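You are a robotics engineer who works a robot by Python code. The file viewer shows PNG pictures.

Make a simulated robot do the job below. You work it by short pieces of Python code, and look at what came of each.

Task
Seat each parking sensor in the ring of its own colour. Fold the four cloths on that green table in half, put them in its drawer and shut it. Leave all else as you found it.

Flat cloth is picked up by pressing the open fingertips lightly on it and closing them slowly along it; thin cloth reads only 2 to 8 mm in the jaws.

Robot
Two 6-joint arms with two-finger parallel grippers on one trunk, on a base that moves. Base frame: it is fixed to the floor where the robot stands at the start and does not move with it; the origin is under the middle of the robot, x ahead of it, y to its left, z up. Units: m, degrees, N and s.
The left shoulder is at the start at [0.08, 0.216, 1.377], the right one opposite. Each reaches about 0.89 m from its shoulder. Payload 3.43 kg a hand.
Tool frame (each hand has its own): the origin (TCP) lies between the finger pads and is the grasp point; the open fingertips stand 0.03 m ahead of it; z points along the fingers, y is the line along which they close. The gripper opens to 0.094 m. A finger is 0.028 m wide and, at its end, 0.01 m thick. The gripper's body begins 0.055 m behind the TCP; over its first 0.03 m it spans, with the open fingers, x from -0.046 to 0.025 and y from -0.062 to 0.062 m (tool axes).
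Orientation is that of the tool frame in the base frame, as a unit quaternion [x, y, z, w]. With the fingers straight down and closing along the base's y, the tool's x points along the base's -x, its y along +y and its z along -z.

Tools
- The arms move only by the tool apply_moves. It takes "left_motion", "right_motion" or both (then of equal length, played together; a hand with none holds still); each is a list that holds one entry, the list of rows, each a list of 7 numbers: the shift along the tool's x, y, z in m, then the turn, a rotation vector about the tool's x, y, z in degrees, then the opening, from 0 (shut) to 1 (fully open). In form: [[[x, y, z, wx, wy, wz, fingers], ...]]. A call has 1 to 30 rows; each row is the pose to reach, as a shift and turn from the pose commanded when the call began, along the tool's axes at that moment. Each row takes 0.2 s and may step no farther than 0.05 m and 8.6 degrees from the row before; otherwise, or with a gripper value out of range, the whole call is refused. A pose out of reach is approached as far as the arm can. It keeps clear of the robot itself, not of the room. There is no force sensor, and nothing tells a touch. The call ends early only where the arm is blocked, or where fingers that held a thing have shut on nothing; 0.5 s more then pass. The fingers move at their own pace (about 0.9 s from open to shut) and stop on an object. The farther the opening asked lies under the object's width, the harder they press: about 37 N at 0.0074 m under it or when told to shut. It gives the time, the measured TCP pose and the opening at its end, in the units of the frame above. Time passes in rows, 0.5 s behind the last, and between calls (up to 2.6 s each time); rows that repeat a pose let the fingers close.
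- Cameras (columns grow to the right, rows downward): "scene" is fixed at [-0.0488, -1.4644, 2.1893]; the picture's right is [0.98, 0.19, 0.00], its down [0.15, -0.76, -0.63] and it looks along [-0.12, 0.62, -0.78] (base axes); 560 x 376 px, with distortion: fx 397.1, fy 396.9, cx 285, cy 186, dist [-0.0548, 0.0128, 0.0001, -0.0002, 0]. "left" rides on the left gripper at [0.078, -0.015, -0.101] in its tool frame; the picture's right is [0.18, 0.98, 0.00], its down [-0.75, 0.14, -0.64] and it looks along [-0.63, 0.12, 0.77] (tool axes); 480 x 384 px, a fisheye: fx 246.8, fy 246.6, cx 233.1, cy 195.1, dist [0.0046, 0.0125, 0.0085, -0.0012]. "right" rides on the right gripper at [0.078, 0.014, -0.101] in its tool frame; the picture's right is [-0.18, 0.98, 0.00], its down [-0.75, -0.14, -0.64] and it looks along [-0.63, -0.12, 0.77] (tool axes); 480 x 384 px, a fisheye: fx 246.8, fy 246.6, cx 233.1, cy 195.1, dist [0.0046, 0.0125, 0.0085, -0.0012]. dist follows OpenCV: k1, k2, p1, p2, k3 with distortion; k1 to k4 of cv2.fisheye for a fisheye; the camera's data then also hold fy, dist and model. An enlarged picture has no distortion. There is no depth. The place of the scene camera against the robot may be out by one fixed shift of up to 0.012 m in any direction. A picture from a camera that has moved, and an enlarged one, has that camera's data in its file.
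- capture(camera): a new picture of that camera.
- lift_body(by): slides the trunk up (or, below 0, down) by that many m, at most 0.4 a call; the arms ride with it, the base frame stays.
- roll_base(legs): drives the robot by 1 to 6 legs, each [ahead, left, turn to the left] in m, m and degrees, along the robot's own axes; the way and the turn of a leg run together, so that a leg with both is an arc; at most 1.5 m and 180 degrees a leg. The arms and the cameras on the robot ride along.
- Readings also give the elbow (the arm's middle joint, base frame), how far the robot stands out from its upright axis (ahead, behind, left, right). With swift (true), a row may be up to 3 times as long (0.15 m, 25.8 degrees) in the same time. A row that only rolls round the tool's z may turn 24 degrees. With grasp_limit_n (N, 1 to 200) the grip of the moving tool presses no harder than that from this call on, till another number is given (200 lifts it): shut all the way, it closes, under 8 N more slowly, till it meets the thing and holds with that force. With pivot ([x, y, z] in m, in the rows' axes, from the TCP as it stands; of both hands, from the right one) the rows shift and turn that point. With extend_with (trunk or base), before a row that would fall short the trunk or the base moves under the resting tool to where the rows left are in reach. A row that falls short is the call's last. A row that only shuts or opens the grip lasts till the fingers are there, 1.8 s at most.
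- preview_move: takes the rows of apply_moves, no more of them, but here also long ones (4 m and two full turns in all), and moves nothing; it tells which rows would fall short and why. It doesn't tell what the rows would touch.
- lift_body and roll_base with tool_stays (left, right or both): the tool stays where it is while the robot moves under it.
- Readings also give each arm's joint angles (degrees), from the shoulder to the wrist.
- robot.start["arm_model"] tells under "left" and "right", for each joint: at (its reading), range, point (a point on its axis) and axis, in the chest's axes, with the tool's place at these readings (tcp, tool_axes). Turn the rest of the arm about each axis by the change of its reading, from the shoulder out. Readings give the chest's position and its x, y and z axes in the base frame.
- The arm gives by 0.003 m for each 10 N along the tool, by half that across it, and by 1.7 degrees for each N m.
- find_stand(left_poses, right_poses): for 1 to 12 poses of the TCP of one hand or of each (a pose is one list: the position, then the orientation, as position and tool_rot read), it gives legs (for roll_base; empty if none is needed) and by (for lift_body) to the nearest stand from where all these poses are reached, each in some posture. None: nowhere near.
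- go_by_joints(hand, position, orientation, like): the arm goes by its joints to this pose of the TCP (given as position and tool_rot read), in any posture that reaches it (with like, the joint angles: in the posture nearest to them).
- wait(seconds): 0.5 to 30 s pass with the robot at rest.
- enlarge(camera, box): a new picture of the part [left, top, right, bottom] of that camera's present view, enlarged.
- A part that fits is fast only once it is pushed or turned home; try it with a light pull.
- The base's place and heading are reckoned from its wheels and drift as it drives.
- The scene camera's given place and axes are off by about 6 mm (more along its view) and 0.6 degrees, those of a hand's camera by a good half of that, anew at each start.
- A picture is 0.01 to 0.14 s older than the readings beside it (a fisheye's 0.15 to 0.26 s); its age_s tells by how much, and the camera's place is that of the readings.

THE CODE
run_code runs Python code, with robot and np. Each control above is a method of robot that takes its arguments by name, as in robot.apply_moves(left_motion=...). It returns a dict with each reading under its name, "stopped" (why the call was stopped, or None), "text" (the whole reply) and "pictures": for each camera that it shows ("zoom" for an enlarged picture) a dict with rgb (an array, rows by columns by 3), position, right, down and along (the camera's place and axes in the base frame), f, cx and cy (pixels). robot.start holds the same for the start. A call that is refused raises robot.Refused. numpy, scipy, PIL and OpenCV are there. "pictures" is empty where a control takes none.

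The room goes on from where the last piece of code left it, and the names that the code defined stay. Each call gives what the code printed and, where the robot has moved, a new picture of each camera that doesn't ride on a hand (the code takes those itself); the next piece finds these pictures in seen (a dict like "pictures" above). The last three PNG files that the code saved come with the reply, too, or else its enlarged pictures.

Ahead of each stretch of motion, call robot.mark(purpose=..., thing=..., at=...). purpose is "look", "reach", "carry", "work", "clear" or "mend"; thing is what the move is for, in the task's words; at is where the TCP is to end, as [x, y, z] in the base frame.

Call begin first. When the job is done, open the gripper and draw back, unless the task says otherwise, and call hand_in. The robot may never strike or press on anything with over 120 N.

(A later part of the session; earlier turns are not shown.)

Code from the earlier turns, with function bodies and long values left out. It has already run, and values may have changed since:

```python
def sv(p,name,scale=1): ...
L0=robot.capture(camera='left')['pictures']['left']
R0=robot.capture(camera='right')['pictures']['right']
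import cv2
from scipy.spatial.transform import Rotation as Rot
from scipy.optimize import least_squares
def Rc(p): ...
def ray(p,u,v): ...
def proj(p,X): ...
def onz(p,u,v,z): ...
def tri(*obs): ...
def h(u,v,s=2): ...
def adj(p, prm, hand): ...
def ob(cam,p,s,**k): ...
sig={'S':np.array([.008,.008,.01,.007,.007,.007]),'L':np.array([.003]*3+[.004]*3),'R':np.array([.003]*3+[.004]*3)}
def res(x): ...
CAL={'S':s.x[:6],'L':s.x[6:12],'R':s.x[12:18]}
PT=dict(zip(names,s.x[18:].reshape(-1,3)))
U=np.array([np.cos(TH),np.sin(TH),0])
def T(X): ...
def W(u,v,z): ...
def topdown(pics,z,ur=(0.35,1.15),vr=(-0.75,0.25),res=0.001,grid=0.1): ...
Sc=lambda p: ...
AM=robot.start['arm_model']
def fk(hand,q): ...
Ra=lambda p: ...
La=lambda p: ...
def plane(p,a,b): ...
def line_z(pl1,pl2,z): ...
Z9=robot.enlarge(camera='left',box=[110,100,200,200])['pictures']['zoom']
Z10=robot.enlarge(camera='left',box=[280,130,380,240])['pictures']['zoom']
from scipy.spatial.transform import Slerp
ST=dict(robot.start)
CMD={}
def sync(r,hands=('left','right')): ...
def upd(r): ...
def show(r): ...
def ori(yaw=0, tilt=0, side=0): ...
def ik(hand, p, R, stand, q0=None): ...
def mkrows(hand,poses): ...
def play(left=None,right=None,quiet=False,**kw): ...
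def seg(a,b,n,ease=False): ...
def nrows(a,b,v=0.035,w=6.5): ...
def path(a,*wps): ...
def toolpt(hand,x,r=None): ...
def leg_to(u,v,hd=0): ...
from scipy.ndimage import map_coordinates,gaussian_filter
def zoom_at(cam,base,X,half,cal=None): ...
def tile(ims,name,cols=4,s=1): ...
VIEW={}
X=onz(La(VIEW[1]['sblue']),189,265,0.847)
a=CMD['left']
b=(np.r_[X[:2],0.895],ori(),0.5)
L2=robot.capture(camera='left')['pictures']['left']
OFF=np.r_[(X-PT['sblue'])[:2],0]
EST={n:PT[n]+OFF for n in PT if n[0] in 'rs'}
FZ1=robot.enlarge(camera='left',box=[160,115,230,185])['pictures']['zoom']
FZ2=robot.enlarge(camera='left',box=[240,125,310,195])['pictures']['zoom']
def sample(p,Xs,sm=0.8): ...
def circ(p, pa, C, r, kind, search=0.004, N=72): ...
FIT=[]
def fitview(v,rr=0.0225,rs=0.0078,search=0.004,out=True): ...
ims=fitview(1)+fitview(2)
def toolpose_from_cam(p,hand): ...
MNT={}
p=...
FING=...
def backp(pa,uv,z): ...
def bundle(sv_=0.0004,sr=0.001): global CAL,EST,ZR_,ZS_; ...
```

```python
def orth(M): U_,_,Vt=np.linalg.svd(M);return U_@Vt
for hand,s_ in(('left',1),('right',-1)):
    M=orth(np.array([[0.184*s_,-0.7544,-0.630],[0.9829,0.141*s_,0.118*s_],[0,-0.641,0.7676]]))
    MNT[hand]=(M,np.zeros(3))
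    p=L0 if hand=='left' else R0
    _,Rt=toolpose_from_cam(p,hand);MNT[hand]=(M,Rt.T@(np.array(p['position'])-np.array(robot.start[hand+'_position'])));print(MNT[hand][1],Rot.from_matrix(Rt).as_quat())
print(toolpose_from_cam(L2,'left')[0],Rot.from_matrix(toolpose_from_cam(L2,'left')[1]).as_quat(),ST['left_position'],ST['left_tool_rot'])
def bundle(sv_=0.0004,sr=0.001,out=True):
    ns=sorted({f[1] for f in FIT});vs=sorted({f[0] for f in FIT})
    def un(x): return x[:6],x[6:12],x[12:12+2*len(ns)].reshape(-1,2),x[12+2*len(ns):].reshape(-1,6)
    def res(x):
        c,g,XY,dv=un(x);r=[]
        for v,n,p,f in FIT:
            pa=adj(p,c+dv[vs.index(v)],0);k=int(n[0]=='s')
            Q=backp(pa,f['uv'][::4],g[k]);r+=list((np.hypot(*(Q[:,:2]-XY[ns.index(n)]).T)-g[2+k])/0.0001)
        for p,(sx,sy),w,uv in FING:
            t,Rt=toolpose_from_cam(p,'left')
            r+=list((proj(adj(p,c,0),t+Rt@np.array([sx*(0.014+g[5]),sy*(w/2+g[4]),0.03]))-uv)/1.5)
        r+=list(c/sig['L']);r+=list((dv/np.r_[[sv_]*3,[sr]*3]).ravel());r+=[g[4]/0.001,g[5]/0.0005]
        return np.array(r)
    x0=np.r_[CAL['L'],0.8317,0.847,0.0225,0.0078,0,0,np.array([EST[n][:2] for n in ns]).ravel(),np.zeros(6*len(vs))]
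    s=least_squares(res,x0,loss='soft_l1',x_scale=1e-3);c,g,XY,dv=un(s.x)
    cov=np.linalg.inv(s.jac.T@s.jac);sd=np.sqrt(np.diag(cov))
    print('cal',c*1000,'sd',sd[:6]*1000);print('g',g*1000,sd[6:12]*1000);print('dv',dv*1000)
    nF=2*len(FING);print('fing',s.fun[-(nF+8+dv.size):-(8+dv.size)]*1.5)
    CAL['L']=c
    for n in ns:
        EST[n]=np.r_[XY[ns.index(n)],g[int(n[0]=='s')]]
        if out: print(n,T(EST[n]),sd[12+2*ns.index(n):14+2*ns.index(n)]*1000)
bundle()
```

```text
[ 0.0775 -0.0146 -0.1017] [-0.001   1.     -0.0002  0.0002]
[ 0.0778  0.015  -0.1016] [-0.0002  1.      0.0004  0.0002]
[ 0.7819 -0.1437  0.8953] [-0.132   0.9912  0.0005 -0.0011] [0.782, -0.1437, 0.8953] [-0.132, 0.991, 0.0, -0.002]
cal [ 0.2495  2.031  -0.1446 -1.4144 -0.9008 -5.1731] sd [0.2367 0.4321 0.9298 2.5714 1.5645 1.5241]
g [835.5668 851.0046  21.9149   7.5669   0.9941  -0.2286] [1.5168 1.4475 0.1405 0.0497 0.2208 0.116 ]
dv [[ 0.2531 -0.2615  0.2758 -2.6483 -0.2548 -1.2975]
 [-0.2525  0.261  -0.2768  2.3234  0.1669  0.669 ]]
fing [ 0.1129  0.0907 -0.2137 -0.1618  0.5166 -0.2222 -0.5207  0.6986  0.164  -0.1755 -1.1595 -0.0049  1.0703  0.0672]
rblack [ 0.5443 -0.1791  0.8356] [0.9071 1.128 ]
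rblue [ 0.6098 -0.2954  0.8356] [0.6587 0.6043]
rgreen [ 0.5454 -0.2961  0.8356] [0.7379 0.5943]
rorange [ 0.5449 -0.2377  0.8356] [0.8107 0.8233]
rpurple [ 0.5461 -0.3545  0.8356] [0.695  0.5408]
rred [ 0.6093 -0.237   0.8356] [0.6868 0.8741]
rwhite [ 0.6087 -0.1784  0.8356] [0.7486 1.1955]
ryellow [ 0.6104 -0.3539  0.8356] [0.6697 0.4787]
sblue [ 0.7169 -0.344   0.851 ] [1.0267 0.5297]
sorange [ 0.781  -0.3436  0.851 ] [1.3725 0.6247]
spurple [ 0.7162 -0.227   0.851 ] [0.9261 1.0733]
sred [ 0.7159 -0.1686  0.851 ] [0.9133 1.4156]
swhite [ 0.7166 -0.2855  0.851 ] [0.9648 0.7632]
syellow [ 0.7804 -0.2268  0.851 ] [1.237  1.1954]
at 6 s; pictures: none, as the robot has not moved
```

```python
robot.mark(purpose='reach',thing='blue parking sensor',at=[float(EST['sblue'][0]),float(EST['sblue'][1]),0.867])
a=CMD['left'];b=(np.r_[EST['sblue'][:2]+(a[0]-np.array(ST['left_position']))[:2]*0.5,0.867],ori(),0.5)
r=play(left=seg(a,b,2,True))
print(r['chest axes'],r['chest position'])
L3=robot.capture(camera='left')['pictures']['left'];sv(L3,'l3.png',2)
VIEW[3]={'base':L3,'st':dict(ST),}
for c in ['red','white']: VIEW[3]['r'+c]=zoom_at('left',L3,EST['r'+c],45)
for c in ['blue','white','purple','red','orange','yellow']: VIEW[3]['s'+c]=zoom_at('left',L3,EST['s'+c],36)
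ims=fitview(3,0.0219,0.0076);tile(ims,'a.png',4,0.7)
bundle()
```

```text
t 6.8 stopped None base [0.2744, -0.3812, 14.7] chest z 1.4164
  left uvz [ 0.7173 -0.3439  0.8672] err mm [-0.3  0.4  0.2] deg [-0.03  0.23  0.13] w 0.0468 [-13.9, 21.5, 0.0, 71.6, 0.0, -93.2, 14.0]
  right uvz [ 0.6504 -0.7345  0.9466] err mm [-0.4  0.7  0.6] deg [0. 0. 0.] w 0.0941 [10.6, 10.9, 0.0, 101.0, 0.0, -111.9, -10.7]
[[0.9657, 0.2597, -0.0003], [-0.2597, 0.9657, 0.0], [0.0003, 0.0001, 1.0]] [0.2761, -0.3811, 1.4164]
3 rred [ 0.6121 -0.2407  0.8356] 0.02127 72 0.033
3 rwhite [ 0.6116 -0.1838  0.8356] 0.02125 72 0.037
3 sblue [ 0.7166 -0.3445  0.851 ] 0.00734 72 0.015
3 swhite [ 0.7162 -0.2879  0.851 ] 0.00733 54 0.027
3 spurple [ 0.7158 -0.2314  0.851 ] 0.00732 72 0.021
3 sred [ 0.7157 -0.1737  0.851 ] 0.00792 28 0.097
cal [ 0.3017  2.1409 -0.1106 -0.6757 -1.271  -4.9447] sd [0.2195 0.2659 0.9278 1.2858 1.472  1.4969]
g [834.3856 849.924   22.01     7.6085   0.9892  -0.2337] [1.5035 1.4302 0.1406 0.0499 0.2224 0.1146]
dv [[ 0.1128 -0.6218  0.325  -3.5297 -0.0682 -1.6916]
 [-0.6773 -0.0346  0.1554  0.5086  0.7047  0.5668]
 [ 0.2927  0.9791 -3.7969  0.6294 -0.8247  0.2088]]
fing [ 0.1052  0.181  -0.1766 -0.079   0.517  -0.3095 -0.4279  0.6734  0.1184 -0.1191 -1.2468 -0.1022  1.1354  0.0529]
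rblack [ 0.5443 -0.1786  0.8344] [0.9304 1.0212]
rblue [ 0.6101 -0.2954  0.8344] [0.5816 0.5113]
rgreen [ 0.5454 -0.2961  0.8344] [0.7313 0.507 ]
rorange [ 0.5448 -0.2374  0.8344] [0.8214 0.7185]
rpurple [ 0.546  -0.3548  0.8344] [0.6669 0.5091]
rred [ 0.6095 -0.2367  0.8344] [0.6321 0.7739]
rwhite [ 0.6089 -0.1779  0.8344] [0.7143 1.0955]
ryellow [ 0.6106 -0.3541  0.8344] [0.5716 0.4309]
sblue [ 0.7177 -0.3442  0.8499] [0.8963 0.4558]
sorange [ 0.7821 -0.3438  0.8499] [1.2443 0.55  ]
spurple [ 0.717  -0.2267  0.8499] [0.799  0.9863]
sred [ 0.7167 -0.1678  0.8499] [0.7939 1.3315]
swhite [ 0.7173 -0.2854  0.8499] [0.8347 0.6763]
syellow [ 0.7816 -0.2264  0.8499] [1.1035 1.1152]
at 7 s; pictures: scene, l3.png, a.png
```

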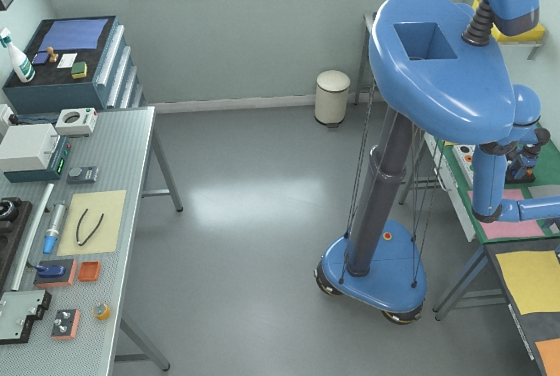

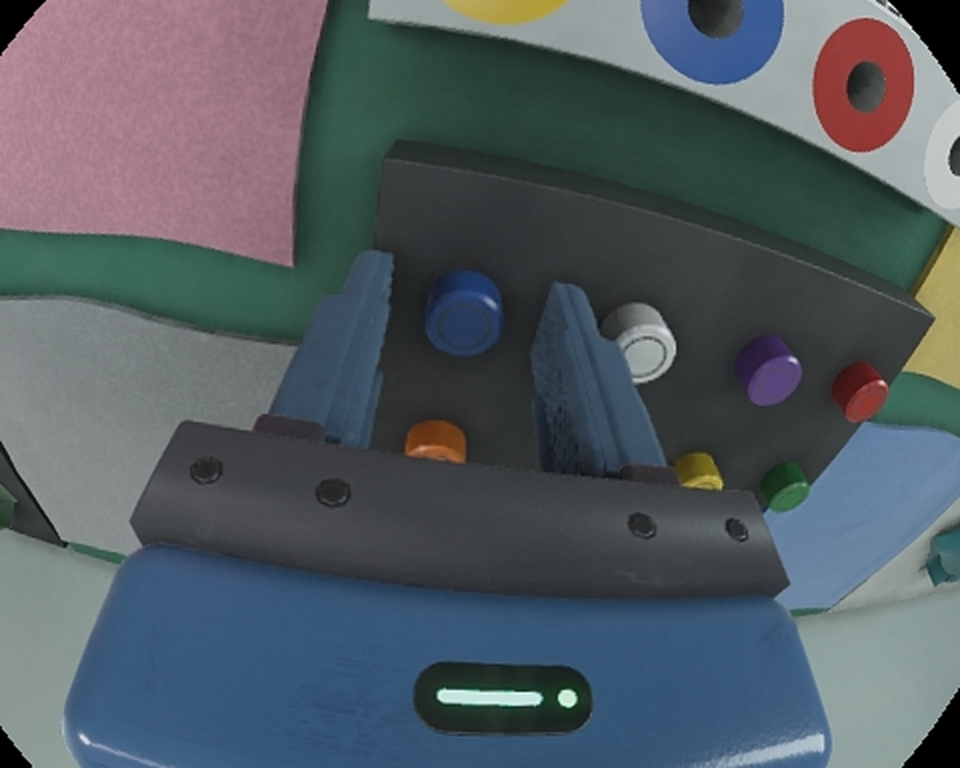

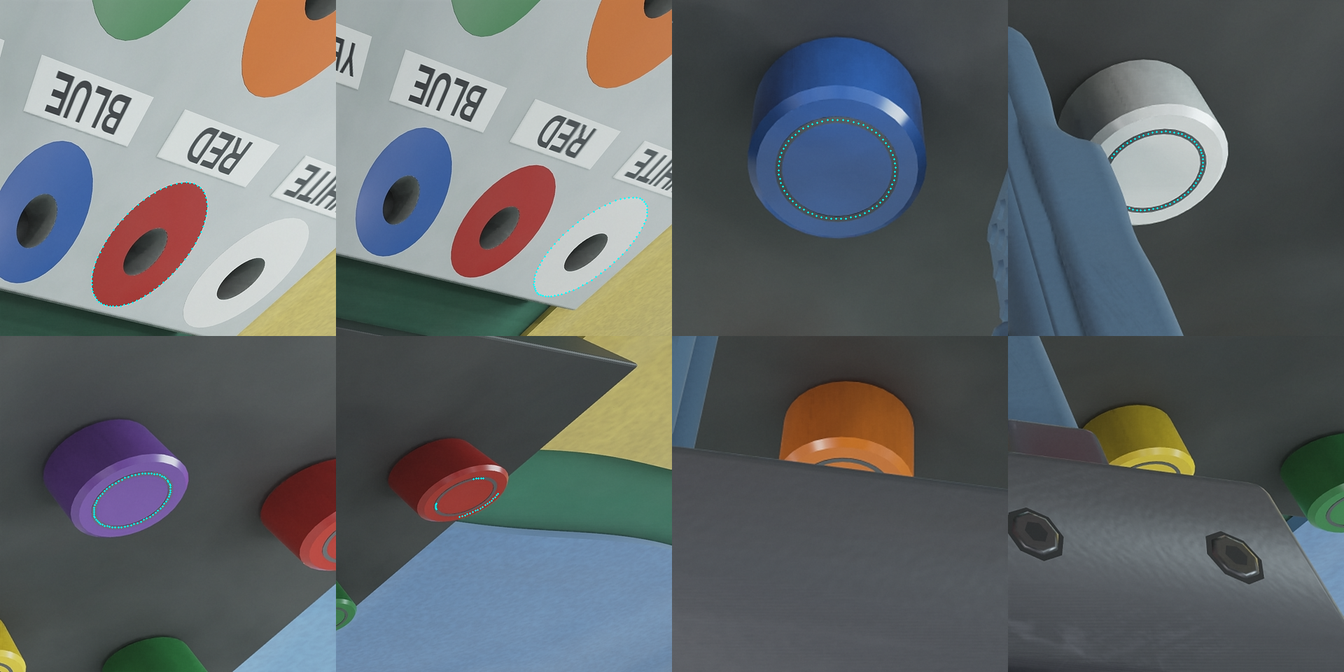

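```python
print([ (k,VIEW[3][k].get('age_s')) for k in VIEW[3] if k!='st'])
c=robot.capture(camera='left');print({k:v for k,v in c.items() if k!='pictures'})
p=zoom_at('left',c['pictures']['left'],EST['spurple'],36);f=circ(p,La(p),EST['spurple'],0.0076,'line');print(T(f['C']),f['r'],p['age_s'],p['position'],VIEW[3]['spurple']['position'])
p=VIEW[3]['spurple'];f=circ(p,La(p),EST['spurple'],0.0076,'line');print(T(f['C']),f['r'])
```

```text
[('base', 0.208), ('rred', 0.208), ('rwhite', 0.208), ('sblue', 0.208), ('swhite', 0.208), ('spurple', 0.208), ('sred', 0.208), ('sorange', 0.208), ('syellow', 0.208)]
{'stopped': None, 'text': 'taken', 'taken': ''}
[ 0.7165 -0.2303  0.8499] 0.007377675389293269 0.208 [ 0.712  -0.1768  0.9691] [ 0.712  -0.1768  0.9691]
[ 0.7165 -0.2303  0.8499] 0.007380219534877957
at 7 s; pictures: 061_zoom.png
```

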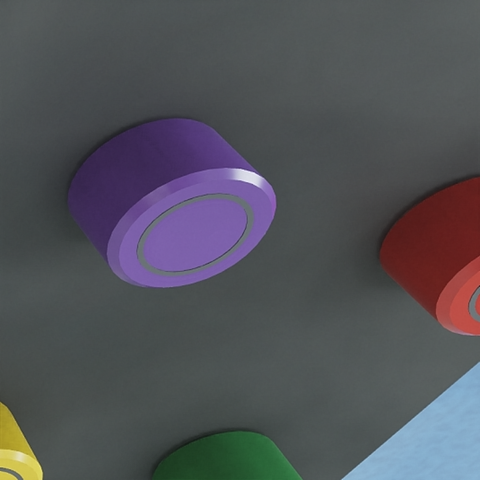

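```python
r=robot.wait(seconds=0.5);upd(r);show(r);print(r['chest axes'],r['chest position'])
L3=robot.capture(camera='left')['pictures']['left']
FIT=[f for f in FIT if f[0]!=3]
VIEW[3]={'base':L3,'st':dict(ST),}
for c in ['red','white']: VIEW[3]['r'+c]=zoom_at('left',L3,EST['r'+c],45)
for c in ['blue','white','purple','red']: VIEW[3]['s'+c]=zoom_at('left',L3,EST['s'+c],36)
ims=fitview(3,0.0219,0.0076);tile(ims,'a.png',3,0.7)
bundle()
```

```text
t 7.3 stopped None base [0.2744, -0.3812, 14.7] chest z 1.4164
  left uvz [ 0.7169 -0.3437  0.8673] err mm [-0.6  0.6  0.3] deg [-0.03  0.23  0.13] w 0.0468 [-13.9, 21.4, 0.0, 71.7, 0.0, -93.2, 14.0]
  right uvz [ 0.6503 -0.7344  0.9466] err mm [-0.6  0.8  0.6] deg [0. 0. 0.] w 0.0941 [10.6, 10.9, 0.0, 101.0, 0.0, -111.9, -10.7]
[[0.9657, 0.2597, -0.0002], [-0.2597, 0.9657, 0.0], [0.0002, 0.0001, 1.0]] [0.2759, -0.3812, 1.4164]
3 rred [ 0.6108 -0.2372  0.8344] 0.02188 72 0.051
3 rwhite [ 0.6103 -0.1787  0.8344] 0.02186 72 0.05
3 sblue [ 0.7182 -0.3439  0.8499] 0.00754 72 0.018
3 swhite [ 0.7178 -0.2857  0.8499] 0.00752 56 0.033
3 spurple [ 0.7174 -0.2276  0.8499] 0.00752 72 0.032
3 sred [ 0.7171 -0.1693  0.8499] 0.00753 72 0.02
cal [ 0.2569  1.7654 -0.1881 -3.1486 -0.9421 -5.2932] sd [0.2117 0.2667 0.9279 1.3052 1.433  1.4806]
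g [834.2355 849.8061  22.046    7.6181   0.9933  -0.216 ] [1.4239 1.3568 0.1311 0.0464 0.219  0.1148]
dv [[ 0.2643 -0.2429  0.2135 -1.3682  0.0167 -1.5383]
 [-0.4815  0.5539  0.2307  3.2278  0.4689  0.5204]
 [ 0.0896 -0.1223 -1.6471 -0.2519 -0.615   0.1456]]
fing [ 0.0672  0.0959 -0.1848 -0.1426  0.5727 -0.2193 -0.5914  0.6648  0.173  -0.162  -1.0781  0.0052  1.0033  0.0324]
rblack [ 0.5442 -0.1782  0.8342] [0.8048 1.0746]
rblue [ 0.6101 -0.2952  0.8342] [0.5568 0.5631]
rgreen [ 0.5453 -0.2959  0.8342] [0.6397 0.5514]
rorange [ 0.5447 -0.2371  0.8342] [0.7107 0.7825]
rpurple [ 0.546  -0.3547  0.8342] [0.5989 0.4736]
rred [ 0.6095 -0.2364  0.8342] [0.5829 0.8313]
rwhite [ 0.6089 -0.1775  0.8342] [0.644  1.1382]
ryellow [ 0.6107 -0.354   0.8342] [0.571  0.4141]
sblue [ 0.7179 -0.344   0.8498] [0.9246 0.4761]
sorange [ 0.7824 -0.3436  0.8498] [1.2551 0.5719]
spurple [ 0.7171 -0.2263  0.8498] [0.8195 1.0236]
sred [ 0.7168 -0.1674  0.8498] [0.8037 1.3479]
swhite [ 0.7175 -0.2852  0.8498] [0.861 0.722]
syellow [ 0.7818 -0.226   0.8498] [1.1185 1.1372]
at 7 s; pictures: scene, a.png
```

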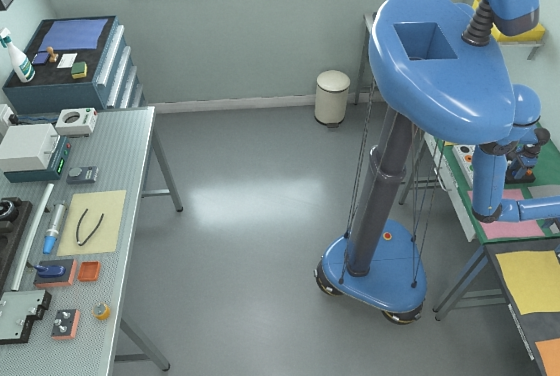

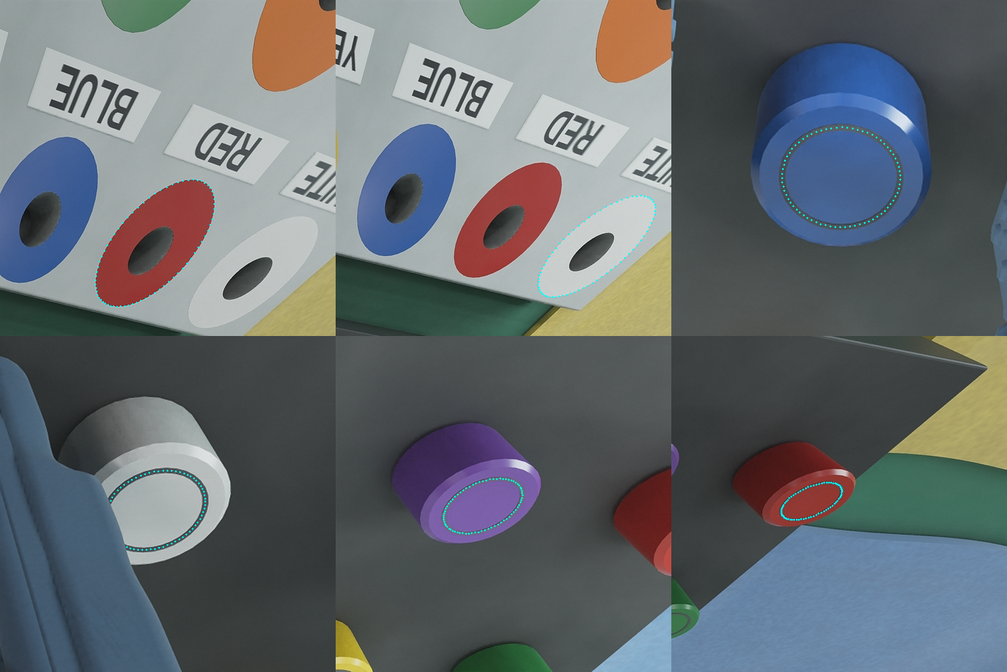

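```python
a=CMD['left'];g=(a[0]+U*0.0015,a[1],0.0)
r=play(left=[(g[0],g[1],0.5),g],grasp_limit_n=200)
robot.mark(purpose='carry',thing='blue parking sensor',at=[float(EST['rblue'][0]),float(EST['rblue'][1]),0.868])
up=(g[0]+[0,0,0.05],g[1],0.0)
r=play(left=seg(g,up,4,True)+[up,up])
L4=robot.capture(camera='left')['pictures']['left'];sv(L4,'l4.png',2)
H4=robot.enlarge(camera='left',box=[185,105,285,205])['pictures']['zoom'];sv(H4,'h4.png',2)
```

```text
t 8.6 stopped None base [0.2744, -0.3812, 14.7] chest z 1.4164
  left uvz [ 0.7182 -0.3439  0.8676] err mm [-0.8  0.4  0.6] deg [-0.03  0.23  0.13] w 0.0223 [-13.8, 21.6, 0.0, 71.4, 0.0, -93.1, 14.0]
  right uvz [ 0.6502 -0.7345  0.9466] err mm [-0.6  0.7  0.6] deg [0. 0. 0.] w 0.0941 [10.6, 10.9, 0.0, 101.0, 0.0, -111.9, -10.7]
t 9.9 stopped None base [0.2744, -0.3812, 14.7] chest z 1.4164
  left uvz [ 0.7182 -0.3439  0.9177] err mm [-0.8  0.4  0.7] deg [-0.03  0.23  0.13] w 0.0223 [-13.8, 21.8, 0.0, 80.1, 0.0, -102.1, 14.0]
  right uvz [ 0.6503 -0.7345  0.9466] err mm [-0.5  0.7  0.6] deg [0. 0. 0.] w 0.0941 [10.6, 10.9, 0.0, 101.0, 0.0, -111.9, -10.7]
at 10 s; pictures: scene, l4.png, h4.png
```

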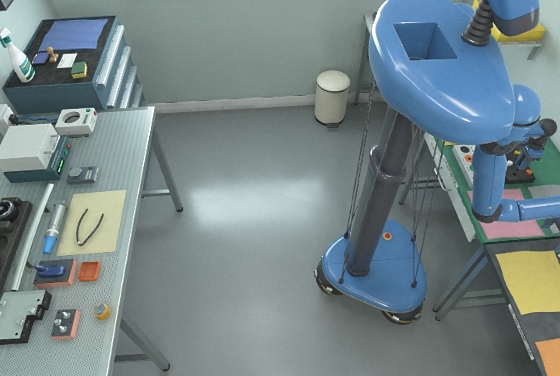

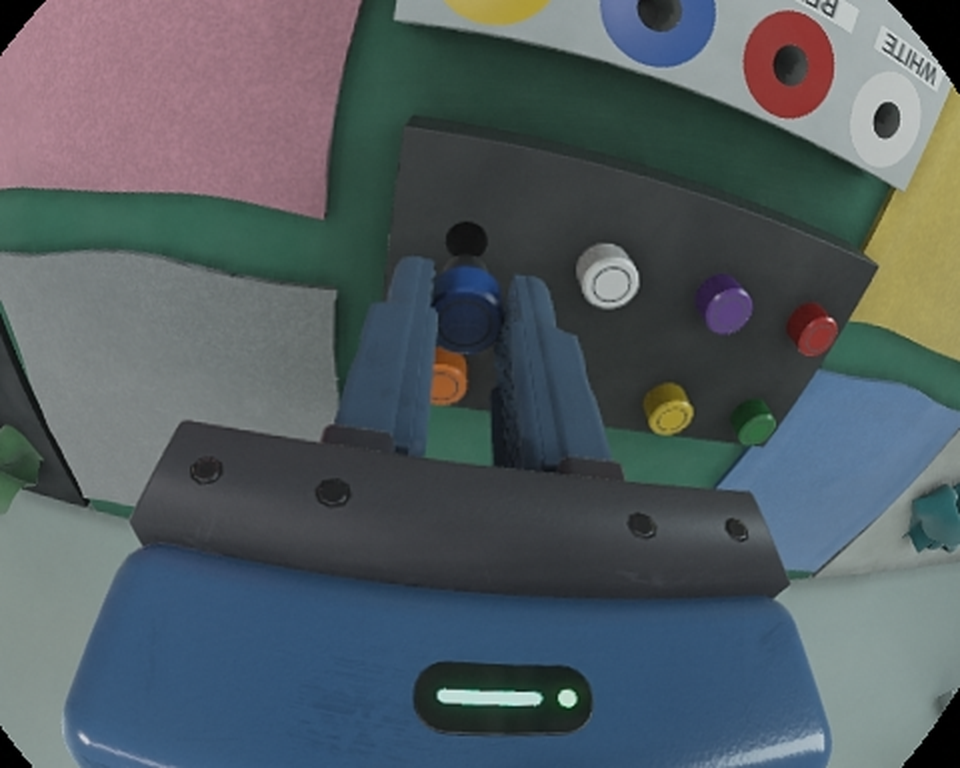

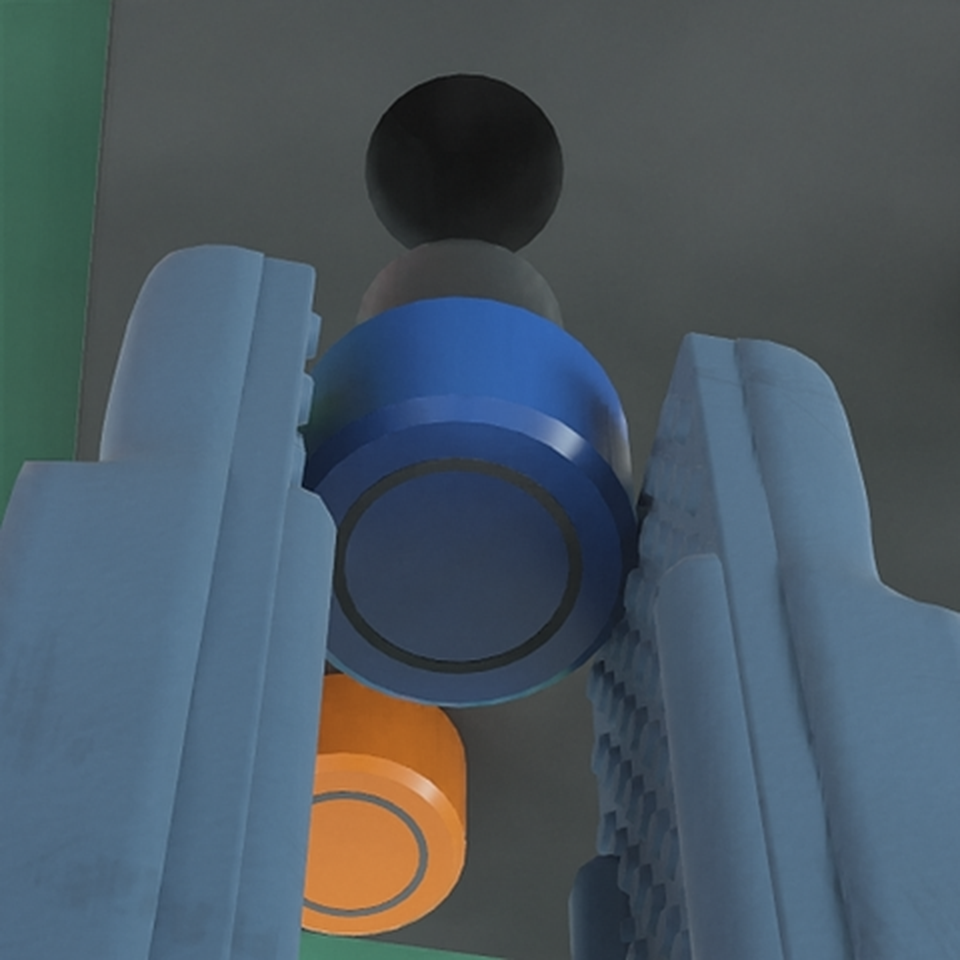

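```python
VIEW[4]={'base':L4,'st':dict(ST),}
for c in ['red','white','blue']: VIEW[4]['r'+c]=zoom_at('left',L4,EST['r'+c],42)
for c in ['white','purple','red','yellow','green']: VIEW[4]['s'+c]=zoom_at('left',L4,EST['s'+c],30)
EST['sgreen']=EST['syellow']+EST['sred']-EST['spurple']
ims=fitview(4,0.0221,0.0076);tile(ims,'a.png',4,0.7)
LOOSE={1:8,2:10}
def bundle(sv_=0.0003,sr=0.0008,out=True):
    global GEO
    ns=sorted({f[1] for f in FIT});vs=sorted({f[0] for f in FIT})
    sg=np.array([np.r_[[sv_]*3,[sr]*3]*LOOSE.get(v,1) for v in vs])
    def un(x): return x[:6],x[6:12],x[12:12+2*len(ns)].reshape(-1,2),x[12+2*len(ns):].reshape(-1,6)
    def res(x):
        c,g,XY,dv=un(x);r=[]
        for v,n,p,f in FIT:
            pa=adj(p,c+dv[vs.index(v)],0);k=int(n[0]=='s')
            Q=backp(pa,f['uv'][::4],g[k]);r+=list((np.hypot(*(Q[:,:2]-XY[ns.index(n)]).T)-g[2+k])/0.0001)
        for p,(sx,sy),w,uv in FING:
            t,Rt=toolpose_from_cam(p,'left')
            r+=list((proj(adj(p,c,0),t+Rt@np.array([sx*(0.014+g[5]),sy*(w/2+g[4]),0.03]))-uv)/1.5)
        r+=list(c/sig['L']);r+=list((dv/sg).ravel());r+=[g[4]/0.001,g[5]/0.0005]
        return np.array(r)
    x0=np.r_[CAL['L'],0.8317,0.847,0.0225,0.0078,0,0,np.array([EST[n][:2] for n in ns]).ravel(),np.zeros(6*len(vs))]
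    s=least_squares(res,x0,x_scale=1e-3);c,g,XY,dv=un(s.x)
    cov=np.linalg.inv(s.jac.T@s.jac);sd=np.sqrt(np.diag(cov))
    print('cal',c*1000,'sd',sd[:6]*1000);print('g',g*1000,sd[6:12]*1000);print('dv',dv*1000,'cost',s.cost)
    CAL['L']=c;GEO=g
    for n in ns:
        EST[n]=np.r_[XY[ns.index(n)],g[int(n[0]=='s')]]
        if out: print(n,T(EST[n]),sd[12+2*ns.index(n):14+2*ns.index(n)]*1000)
bundle()
def inhand(p,z_below=0.018):
    pa=La(p);t,Rt=toolpose_from_cam(p,'left')
    f=circ(p,pa,t+Rt@np.array([0,0,z_below]),GEO[3],'line')
    C=pa['position']+(f['C']-pa['position'])*GEO[3]/f['r']
    return C,Rt.T@(C-t),f
C,Ct,f=inhand(H4);print(T(C),Ct,f['n'],f['rms'])
```

```text
4 rred [ 0.6104 -0.2359  0.8342] 0.02207 72 0.035
4 rwhite [ 0.6097 -0.177   0.8342] 0.02207 72 0.039
4 rblue [ 0.6109 -0.2948  0.8342] 0.02209 47 0.026
4 swhite [ 0.7184 -0.2848  0.8498] 0.00761 72 0.013
4 spurple [ 0.7181 -0.2259  0.8498] 0.00763 72 0.011
4 sred [ 0.7177 -0.167   0.8498] 0.00762 72 0.011
4 syellow [ 0.7827 -0.2256  0.8498] 0.00761 72 0.012
4 sgreen [ 0.7824 -0.1667  0.8498] 0.00761 72 0.038
cal [ 0.3889  1.6636 -0.1387 -3.7302 -1.8577 -5.0107] sd [0.1998 0.2207 0.8589 0.9602 1.3777 1.4132]
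g [830.2842 846.2106  22.4895   7.7703   0.9746  -0.2112] [1.5355 1.4263 0.1796 0.0622 0.1965 0.1089]
dv [[ 1.225  -0.7626 -0.7502 -1.4449  0.3108 -1.4808]
 [-0.5086  1.1155  1.335   3.7703  0.9472  0.4624]
 [ 0.1109  0.0527 -0.1713  0.0937 -0.3111  0.0894]
 [-0.125  -0.0518  0.1697 -0.2212  0.1655 -0.193 ]] cost 34.60624463615126
rblack [ 0.5434 -0.1742  0.8303] [1.2517 1.3053]
rblue [ 0.6106 -0.2936  0.8303] [0.5917 0.567 ]
rgreen [ 0.5445 -0.2943  0.8303] [0.9873 0.5384]
rorange [ 0.5439 -0.2343  0.8303] [1.1137 0.8844]
rpurple [ 0.5451 -0.3542  0.8303] [0.8766 0.4734]
rred [ 0.61   -0.2336  0.8303] [0.6996 0.9696]
rwhite [ 0.6094 -0.1735  0.8303] [0.8302 1.4096]
ryellow [ 0.6111 -0.3536  0.8303] [0.5215 0.3603]
sblue [ 0.7205 -0.3434  0.8462] [0.7454 0.406 ]
sgreen [ 0.7854 -0.1631  0.8462] [0.9272 1.8306]
sorange [ 0.7864 -0.3431  0.8462] [1.1857 0.5297]
spurple [ 0.7198 -0.2234  0.8462] [0.6161 1.234 ]
sred [ 0.7195 -0.1634  0.8462] [0.6156 1.6873]
swhite [ 0.7202 -0.2834  0.8462] [0.6617 0.7943]
syellow [ 0.7858 -0.2231  0.8462] [0.9909 1.3739]
[ 0.72   -0.3438  0.8959] [-0.0017 -0.0001  0.0218] 72 0.034427137832144086
at 10 s; pictures: a.png
```

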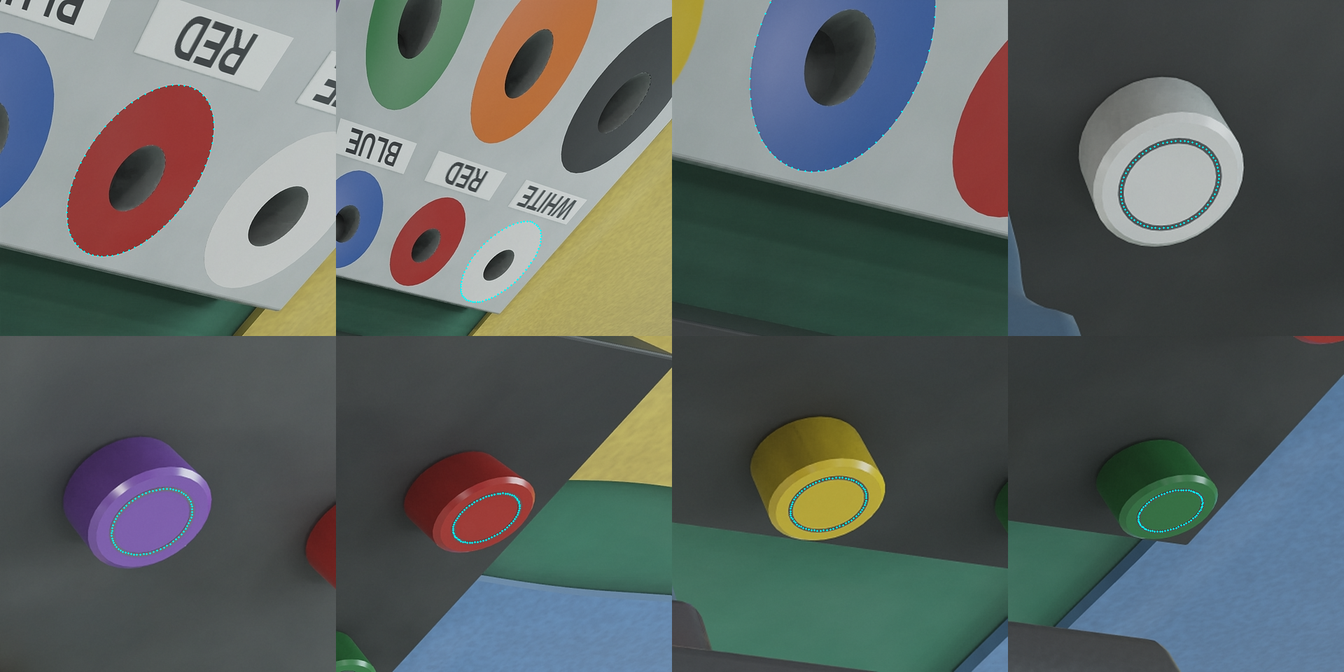

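```python
pa=La(H4)
def fitsil(pa,C,pts):
    def rs(x):
        Q=backp(pa,np.array([h(*q) for q in pts]),C[2]-x[0]);return np.hypot(*(Q[:,:2]-C[:2]).T)-x[1]
    s=least_squares(rs,[0.03,0.009]);return s.x,np.round(s.fun*1000,2)
print('stem end',fitsil(pa,C,[(362,301),(375,276),(400,253),(430,242),(461,238),(490,243),(518,254),(543,277),(556,302)]))
print('head bottom',fitsil(pa,C,[(318,366),(350,330),(400,305),(461,296),(520,306),(570,334),(605,370),(622,405)]))
p=VIEW[4]['rblue'];f=circ(p,La(p),EST['rblue'],0.009,'edge',0.002);print('hole',T(f['C']),f['r'],f['n'],f['rms'])
p=VIEW[1]['ryellow'];f=circ(p,La(p),EST['ryellow'],0.009,'edge',0.003);print('hole',T(f['C']),f['r'],f['n'],f['rms'])
f=circ(H4,pa,np.r_[EST['sblue'][:2],0.8302],0.009,'edge',0.003);print('holder hole',T(f['C']),f['r'],f['n'],f['rms'])
sv(VIEW[1]['rpurple'],'a.png',2);sv(VIEW[4]['rblue'],'b.png',2)
```

```text
stem end (array([0.0334, 0.008 ]), array([-0.08,  0.02,  0.07, -0.06, -0.03, -0.06,  0.08,  0.06, -0.  ]))
head bottom (array([0.0151, 0.012 ]), array([-0.25, -0.01, -0.01,  0.02,  0.06,  0.01,  0.09,  0.09]))
hole [ 0.6104 -0.2934  0.8303] 0.008711152557322807 72 0.03263876276426611
hole [ 0.6119 -0.3546  0.8303] 0.008695610205114787 72 0.017604767610757906
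holder hole [ 0.7203 -0.3433  0.8302] 0.008703161059284615 59 0.03364121809669389
at 10 s; pictures: a.png, b.png
```

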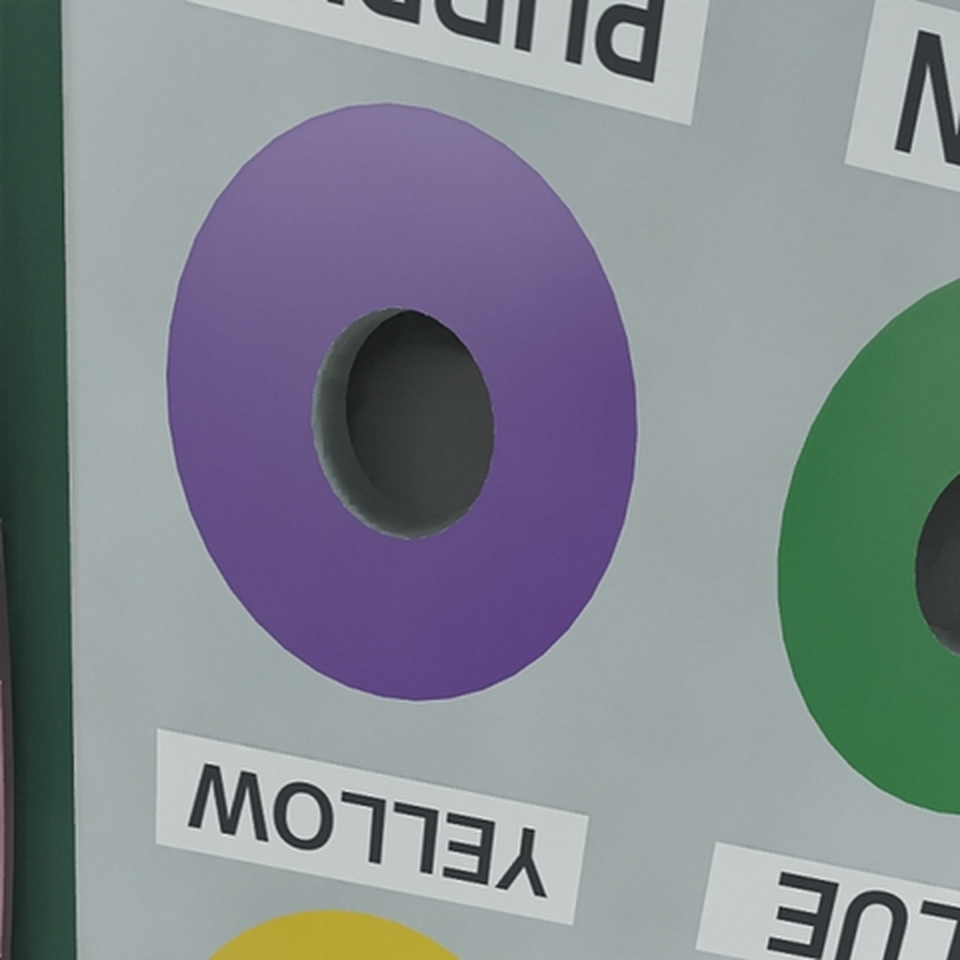

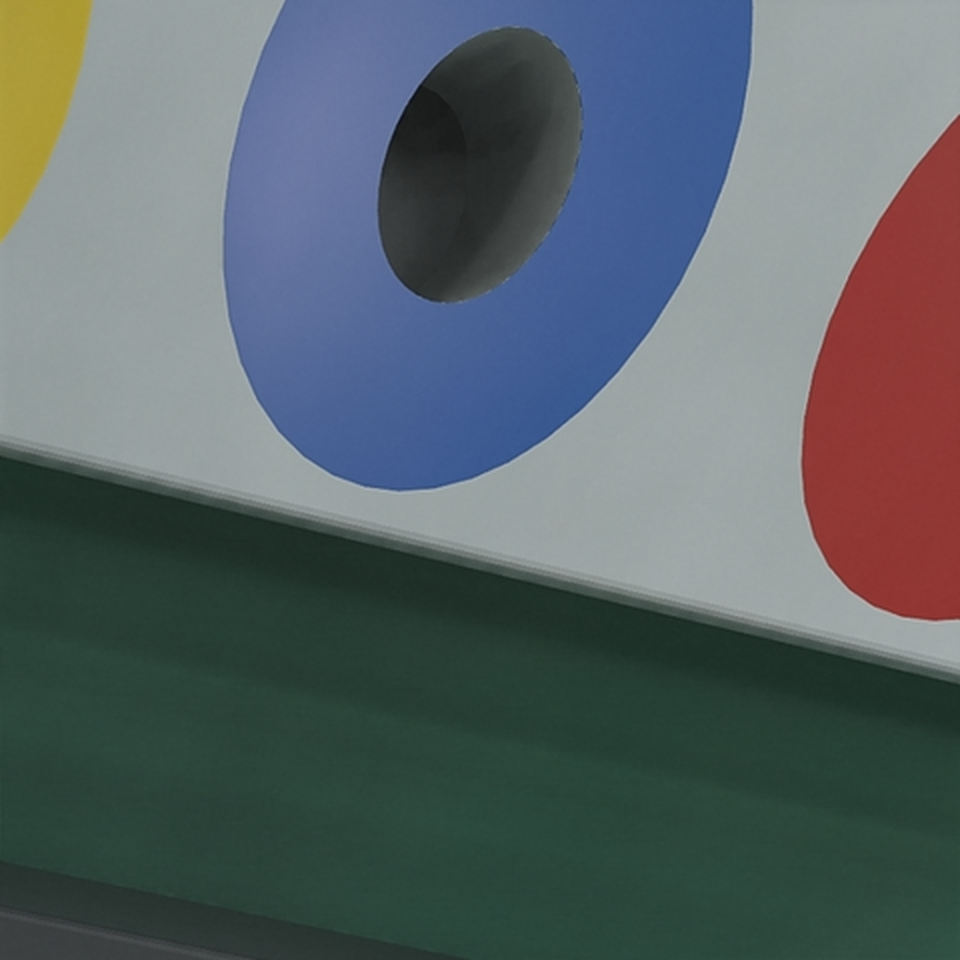

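```python
def bez(a,b,ctrl,n,g=None):
    # smooth path through control points (Bezier), eased; orientation and grip go evenly
    P=[a[0]]+[np.array(c,float) for c in ctrl]+[b[0]];sl=Slerp([0,1],Rot.concatenate([a[1],b[1]]));out=[]
    for i in range(1,n+1):
        t=i/n;t=0.6*t+0.4*(3*t*t-2*t**3);Q=[p.copy() for p in P]
        while len(Q)>1: Q=[Q[j]*(1-t)+Q[j+1]*t for j in range(len(Q)-1)]
        out.append((Q[0],sl(t),a[2]+(b[2]-a[2])*t if g is None else g(i/n)))
    return out
ZU=np.array([0,0,1.])
off=C-CMD['left'][0];print(T(off))
tg=EST['rblue']+ZU*0.040-off;a=CMD['left'];b=(tg,a[1],0.0)
r=play(left=bez(a,b,[np.r_[tg[:2],a[0][2]]],6)+[b,b])
def look_ring(c,v):
    B=robot.capture(camera='left')['pictures']['left'];Hh=robot.enlarge(camera='left',box=[175,85,295,205])['pictures']['zoom']
    VIEW[v]={'base':B,'st':dict(ST)}
    C,Ct,f=inhand(Hh,0.02);pa=La(Hh);fr=circ(Hh,pa,EST['r'+c],GEO[2],'edge',0.003,N=144)
    Rg=pa['position']+(fr['C']-pa['position'])*GEO[2]/fr['r']
    print('sensor',T(C),'in tool',Ct,f['n'],'ring',T(Rg),'at map z',T(fr['C']),round(fr['r'],5),fr['n'],round(fr['rms'],3),'d mm',np.round(T(Rg-C)*1000,2))
    im=Hh['rgb'].copy()
    for q in list(fr['uv'])+list(f['uv']): cv2.circle(im,(int(round(q[0])),int(round(q[1]))),0,(0,255,255),-1)
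    return B,Hh,C,Rg,im
B,Hh,C,Rg,im=look_ring('blue',5);tile([im],'a.png',1,2);sv(B,'b.png',2)
```

```text
[ 0.0009  0.0005 -0.0211]
t 11.6 stopped None base [0.2744, -0.3812, 14.7] chest z 1.4164
  left uvz [ 0.6089 -0.2929  0.8914] err mm [-0.7  1.2 -0. ] deg [-0.03  0.23  0.13] w 0.0223 [-10.3, 2.4, 0.0, 101.6, 0.0, -104.1, 10.4]
  right uvz [ 0.6504 -0.7346  0.9465] err mm [-0.4  0.6  0.5] deg [0. 0. 0.] w 0.0941 [10.6, 10.9, 0.0, 101.0, 0.0, -111.9, -10.7]
sensor [ 0.6108 -0.2929  0.8697] in tool [-0.0018 -0.0001  0.0219] 69 ring [ 0.6109 -0.2933  0.8299] at map z [ 0.6107 -0.2933  0.8303] 0.02244 73 0.033 d mm [  0.13  -0.31 -39.72]
at 12 s; pictures: scene, a.png, b.png
```

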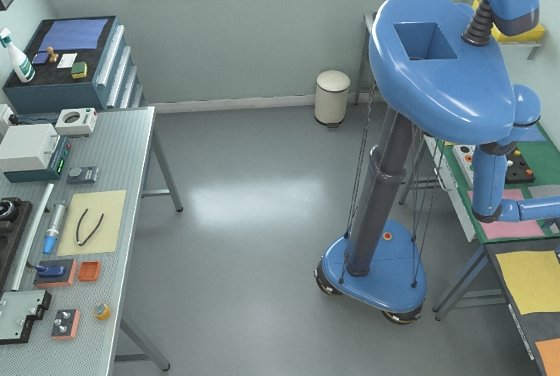

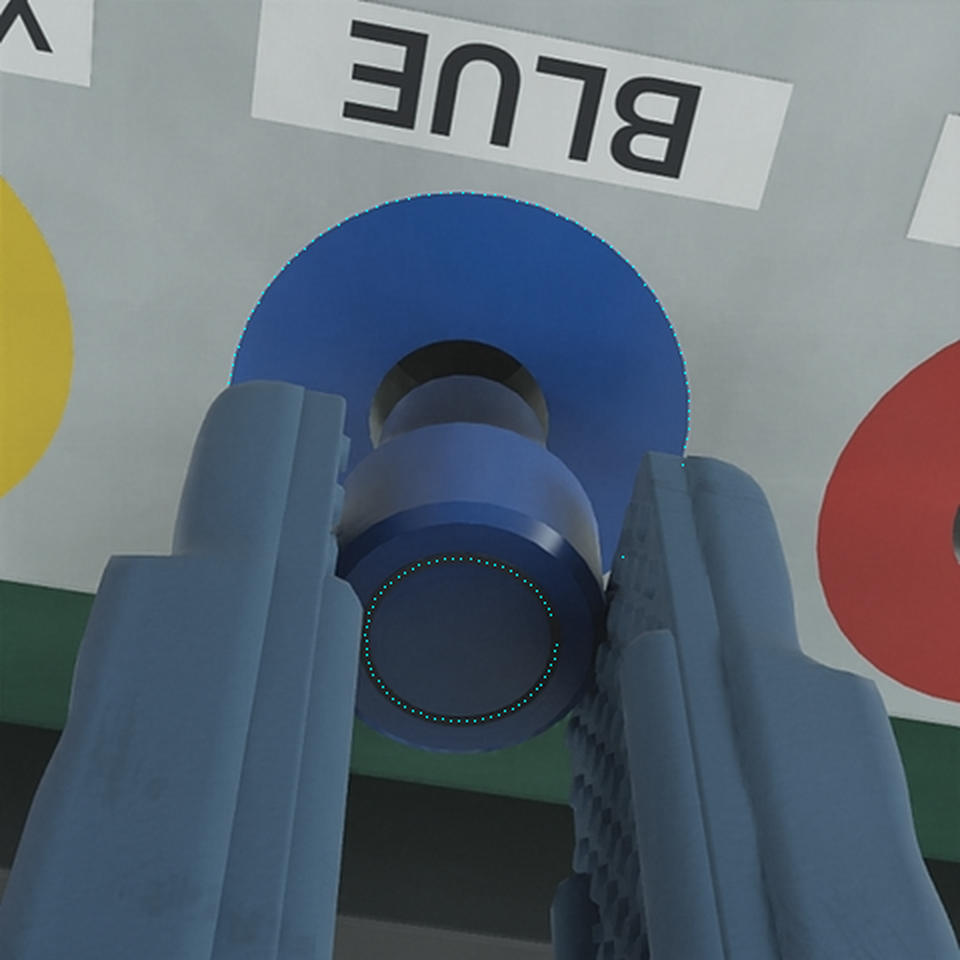

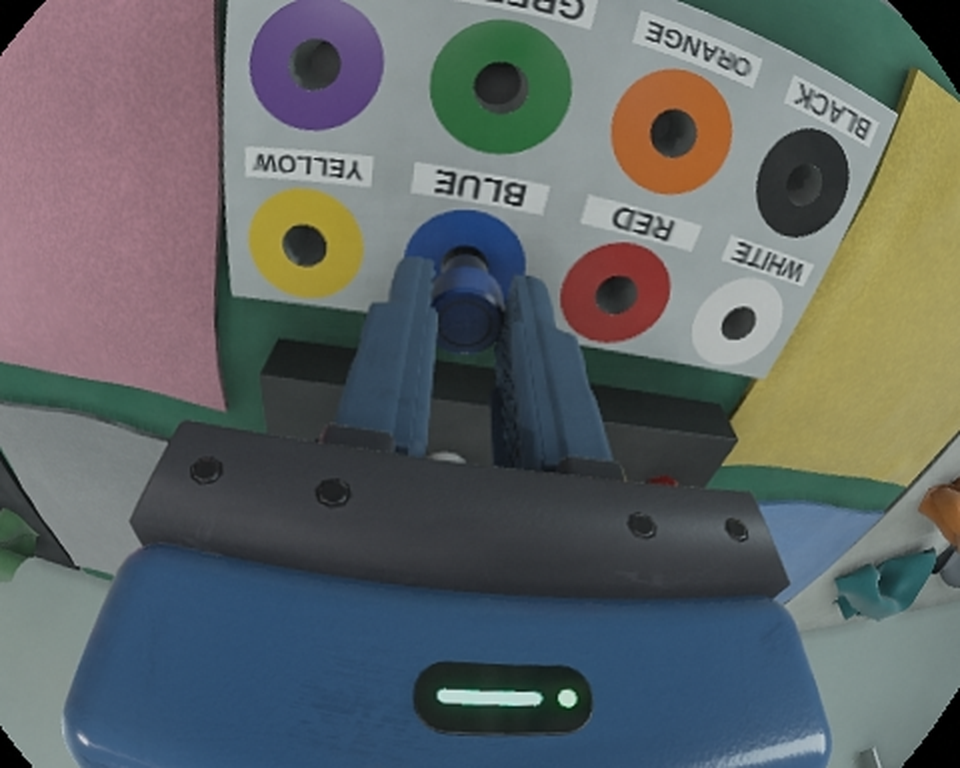

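```python
for c in ['red','white','purple','green','orange','black','yellow']: VIEW[5]['r'+c]=zoom_at('left',B,EST['r'+c],44)
ims=fitview(5,GEO[2],GEO[3],out=False);bundle()
a=CMD['left'];d=Rg-C;p0=a[0]+np.r_[d[:2],0]
robot.mark(purpose='work',thing='blue parking sensor',at=[float(p0[0]),float(p0[1]),0.867])
P=lambda dz,g=0.0:(p0+ZU*dz,a[1],g)
r=play(left=[P(-0.004),P(-0.010),P(-0.017),P(-0.023),P(-0.027),P(-0.029),P(-0.029)])
B,Hh,C2,Rg2,im=look_ring('blue',6);tile([im],'a.png',1,2)
```

```text
cal [ 0.5056  1.6635 -0.1047 -3.6784 -2.7126 -4.4506] sd [0.1684 0.2017 0.8579 0.7653 1.1517 1.2334]
g [830.4224 846.3235  22.4524   7.757    0.9632  -0.2085] [0.9267 0.9022 0.0681 0.0249 0.1962 0.1088]
dv [[ 1.4568 -0.6198 -0.4309 -1.2952 -0.0529 -1.1347]
 [-0.4237  1.1071  1.4343  3.8269  0.8445  0.8235]
 [ 0.1838  0.0695 -0.1055  0.1302 -0.3868  0.452 ]
 [-0.0353 -0.0774  0.294  -0.1549  0.0357  0.1488]
 [-0.1671  0.0066 -0.1961 -0.1108  0.1328 -0.5561]] cost 48.32805610433965
rblack [ 0.5438 -0.1742  0.8304] [0.5784 0.5856]
rblue [ 0.6107 -0.2935  0.8304] [0.4453 0.3293]
rgreen [ 0.5448 -0.294   0.8304] [0.4896 0.3638]
rorange [ 0.5443 -0.2341  0.8304] [0.5248 0.4531]
rpurple [ 0.5453 -0.3539  0.8304] [0.4766 0.3498]
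rred [ 0.6102 -0.2336  0.8304] [0.4681 0.4422]
rwhite [ 0.6098 -0.1736  0.8304] [0.5129 0.5882]
ryellow [ 0.6112 -0.3534  0.8304] [0.4479 0.2887]
sblue [ 0.7204 -0.3434  0.8463] [0.5598 0.2869]
sgreen [ 0.7855 -0.1635  0.8463] [0.6729 0.7453]
sorange [ 0.7862 -0.3431  0.8463] [0.7048 0.3463]
spurple [ 0.7199 -0.2235  0.8463] [0.5419 0.5166]
sred [ 0.7197 -0.1636  0.8463] [0.5639 0.6771]
swhite [ 0.7202 -0.2835  0.8463] [0.5403 0.3774]
syellow [ 0.7857 -0.2233  0.8463] [0.6655 0.5831]
t 13.1 stopped None base [0.2743, -0.3812, 14.7] chest z 1.4166
  left uvz [ 0.6089 -0.2939  0.8677] err mm [-0.8  0.5  5.3] deg [-0.02  0.11  0.13] w 0.0223 [-10.4, 2.3, 0.0, 97.3, 0.0, -99.7, 10.5]
  right uvz [ 0.6492 -0.7345  0.9471] err mm [-1.7  0.7  1.1] deg [ 0.02 -0.11  0.  ] w 0.0941 [10.6, 10.9, 0.0, 101.0, 0.0, -111.9, -10.7]
sensor [ 0.6105 -0.2939  0.8461] in tool [-0.0016 -0.0001  0.0217] 69 ring [ 0.6106 -0.2935  0.8303] at map z [ 0.6105 -0.2935  0.8304] 0.02243 71 0.045 d mm [  0.08   0.42 -15.8 ]
at 13 s; pictures: scene, a.png
```

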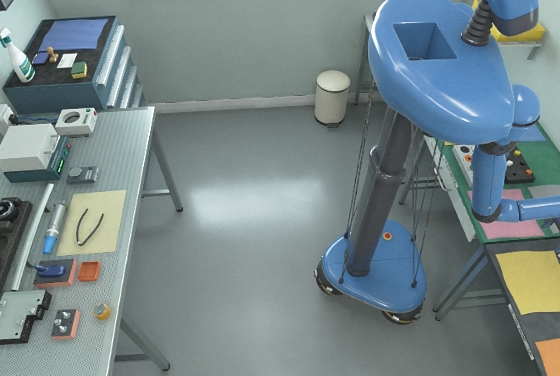

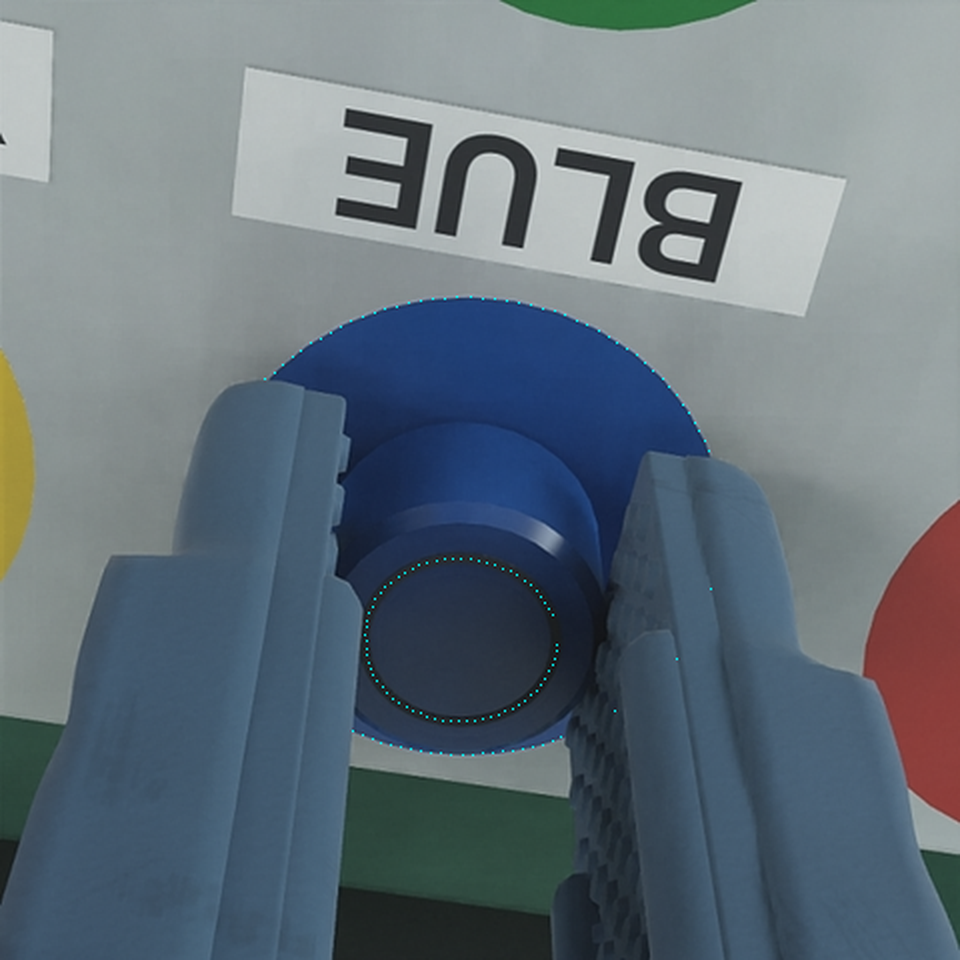

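```python
r=play(left=[P(-0.025),P(-0.0212),P(-0.0212),P(-0.0212)])
B,Hh,C2,Rg2,im=look_ring('blue',6);tile([im],'a.png',1,2)
```

```text
t 14.0 stopped None base [0.2745, -0.3812, 14.6] chest z 1.4163
  left uvz [ 0.6089 -0.294   0.8705] err mm [-0.9  0.4  0.3] deg [-0.03  0.23  0.13] w 0.0223 [-10.5, 2.2, 0.0, 98.0, 0.0, -100.4, 10.6]
  right uvz [ 0.65   -0.7346  0.9469] err mm [-0.9  0.6  0.9] deg [0. 0. 0.] w 0.0941 [10.6, 10.9, 0.0, 101.1, 0.0, -112.0, -10.7]
sensor [ 0.6108 -0.294   0.8487] in tool [-0.0017 -0.0001  0.0218] 66 ring [ 0.6102 -0.2935  0.8305] at map z [ 0.6103 -0.2935  0.8304] 0.02247 57 0.04 d mm [ -0.54   0.52 -18.19]
at 14 s; pictures: scene, a.png
```

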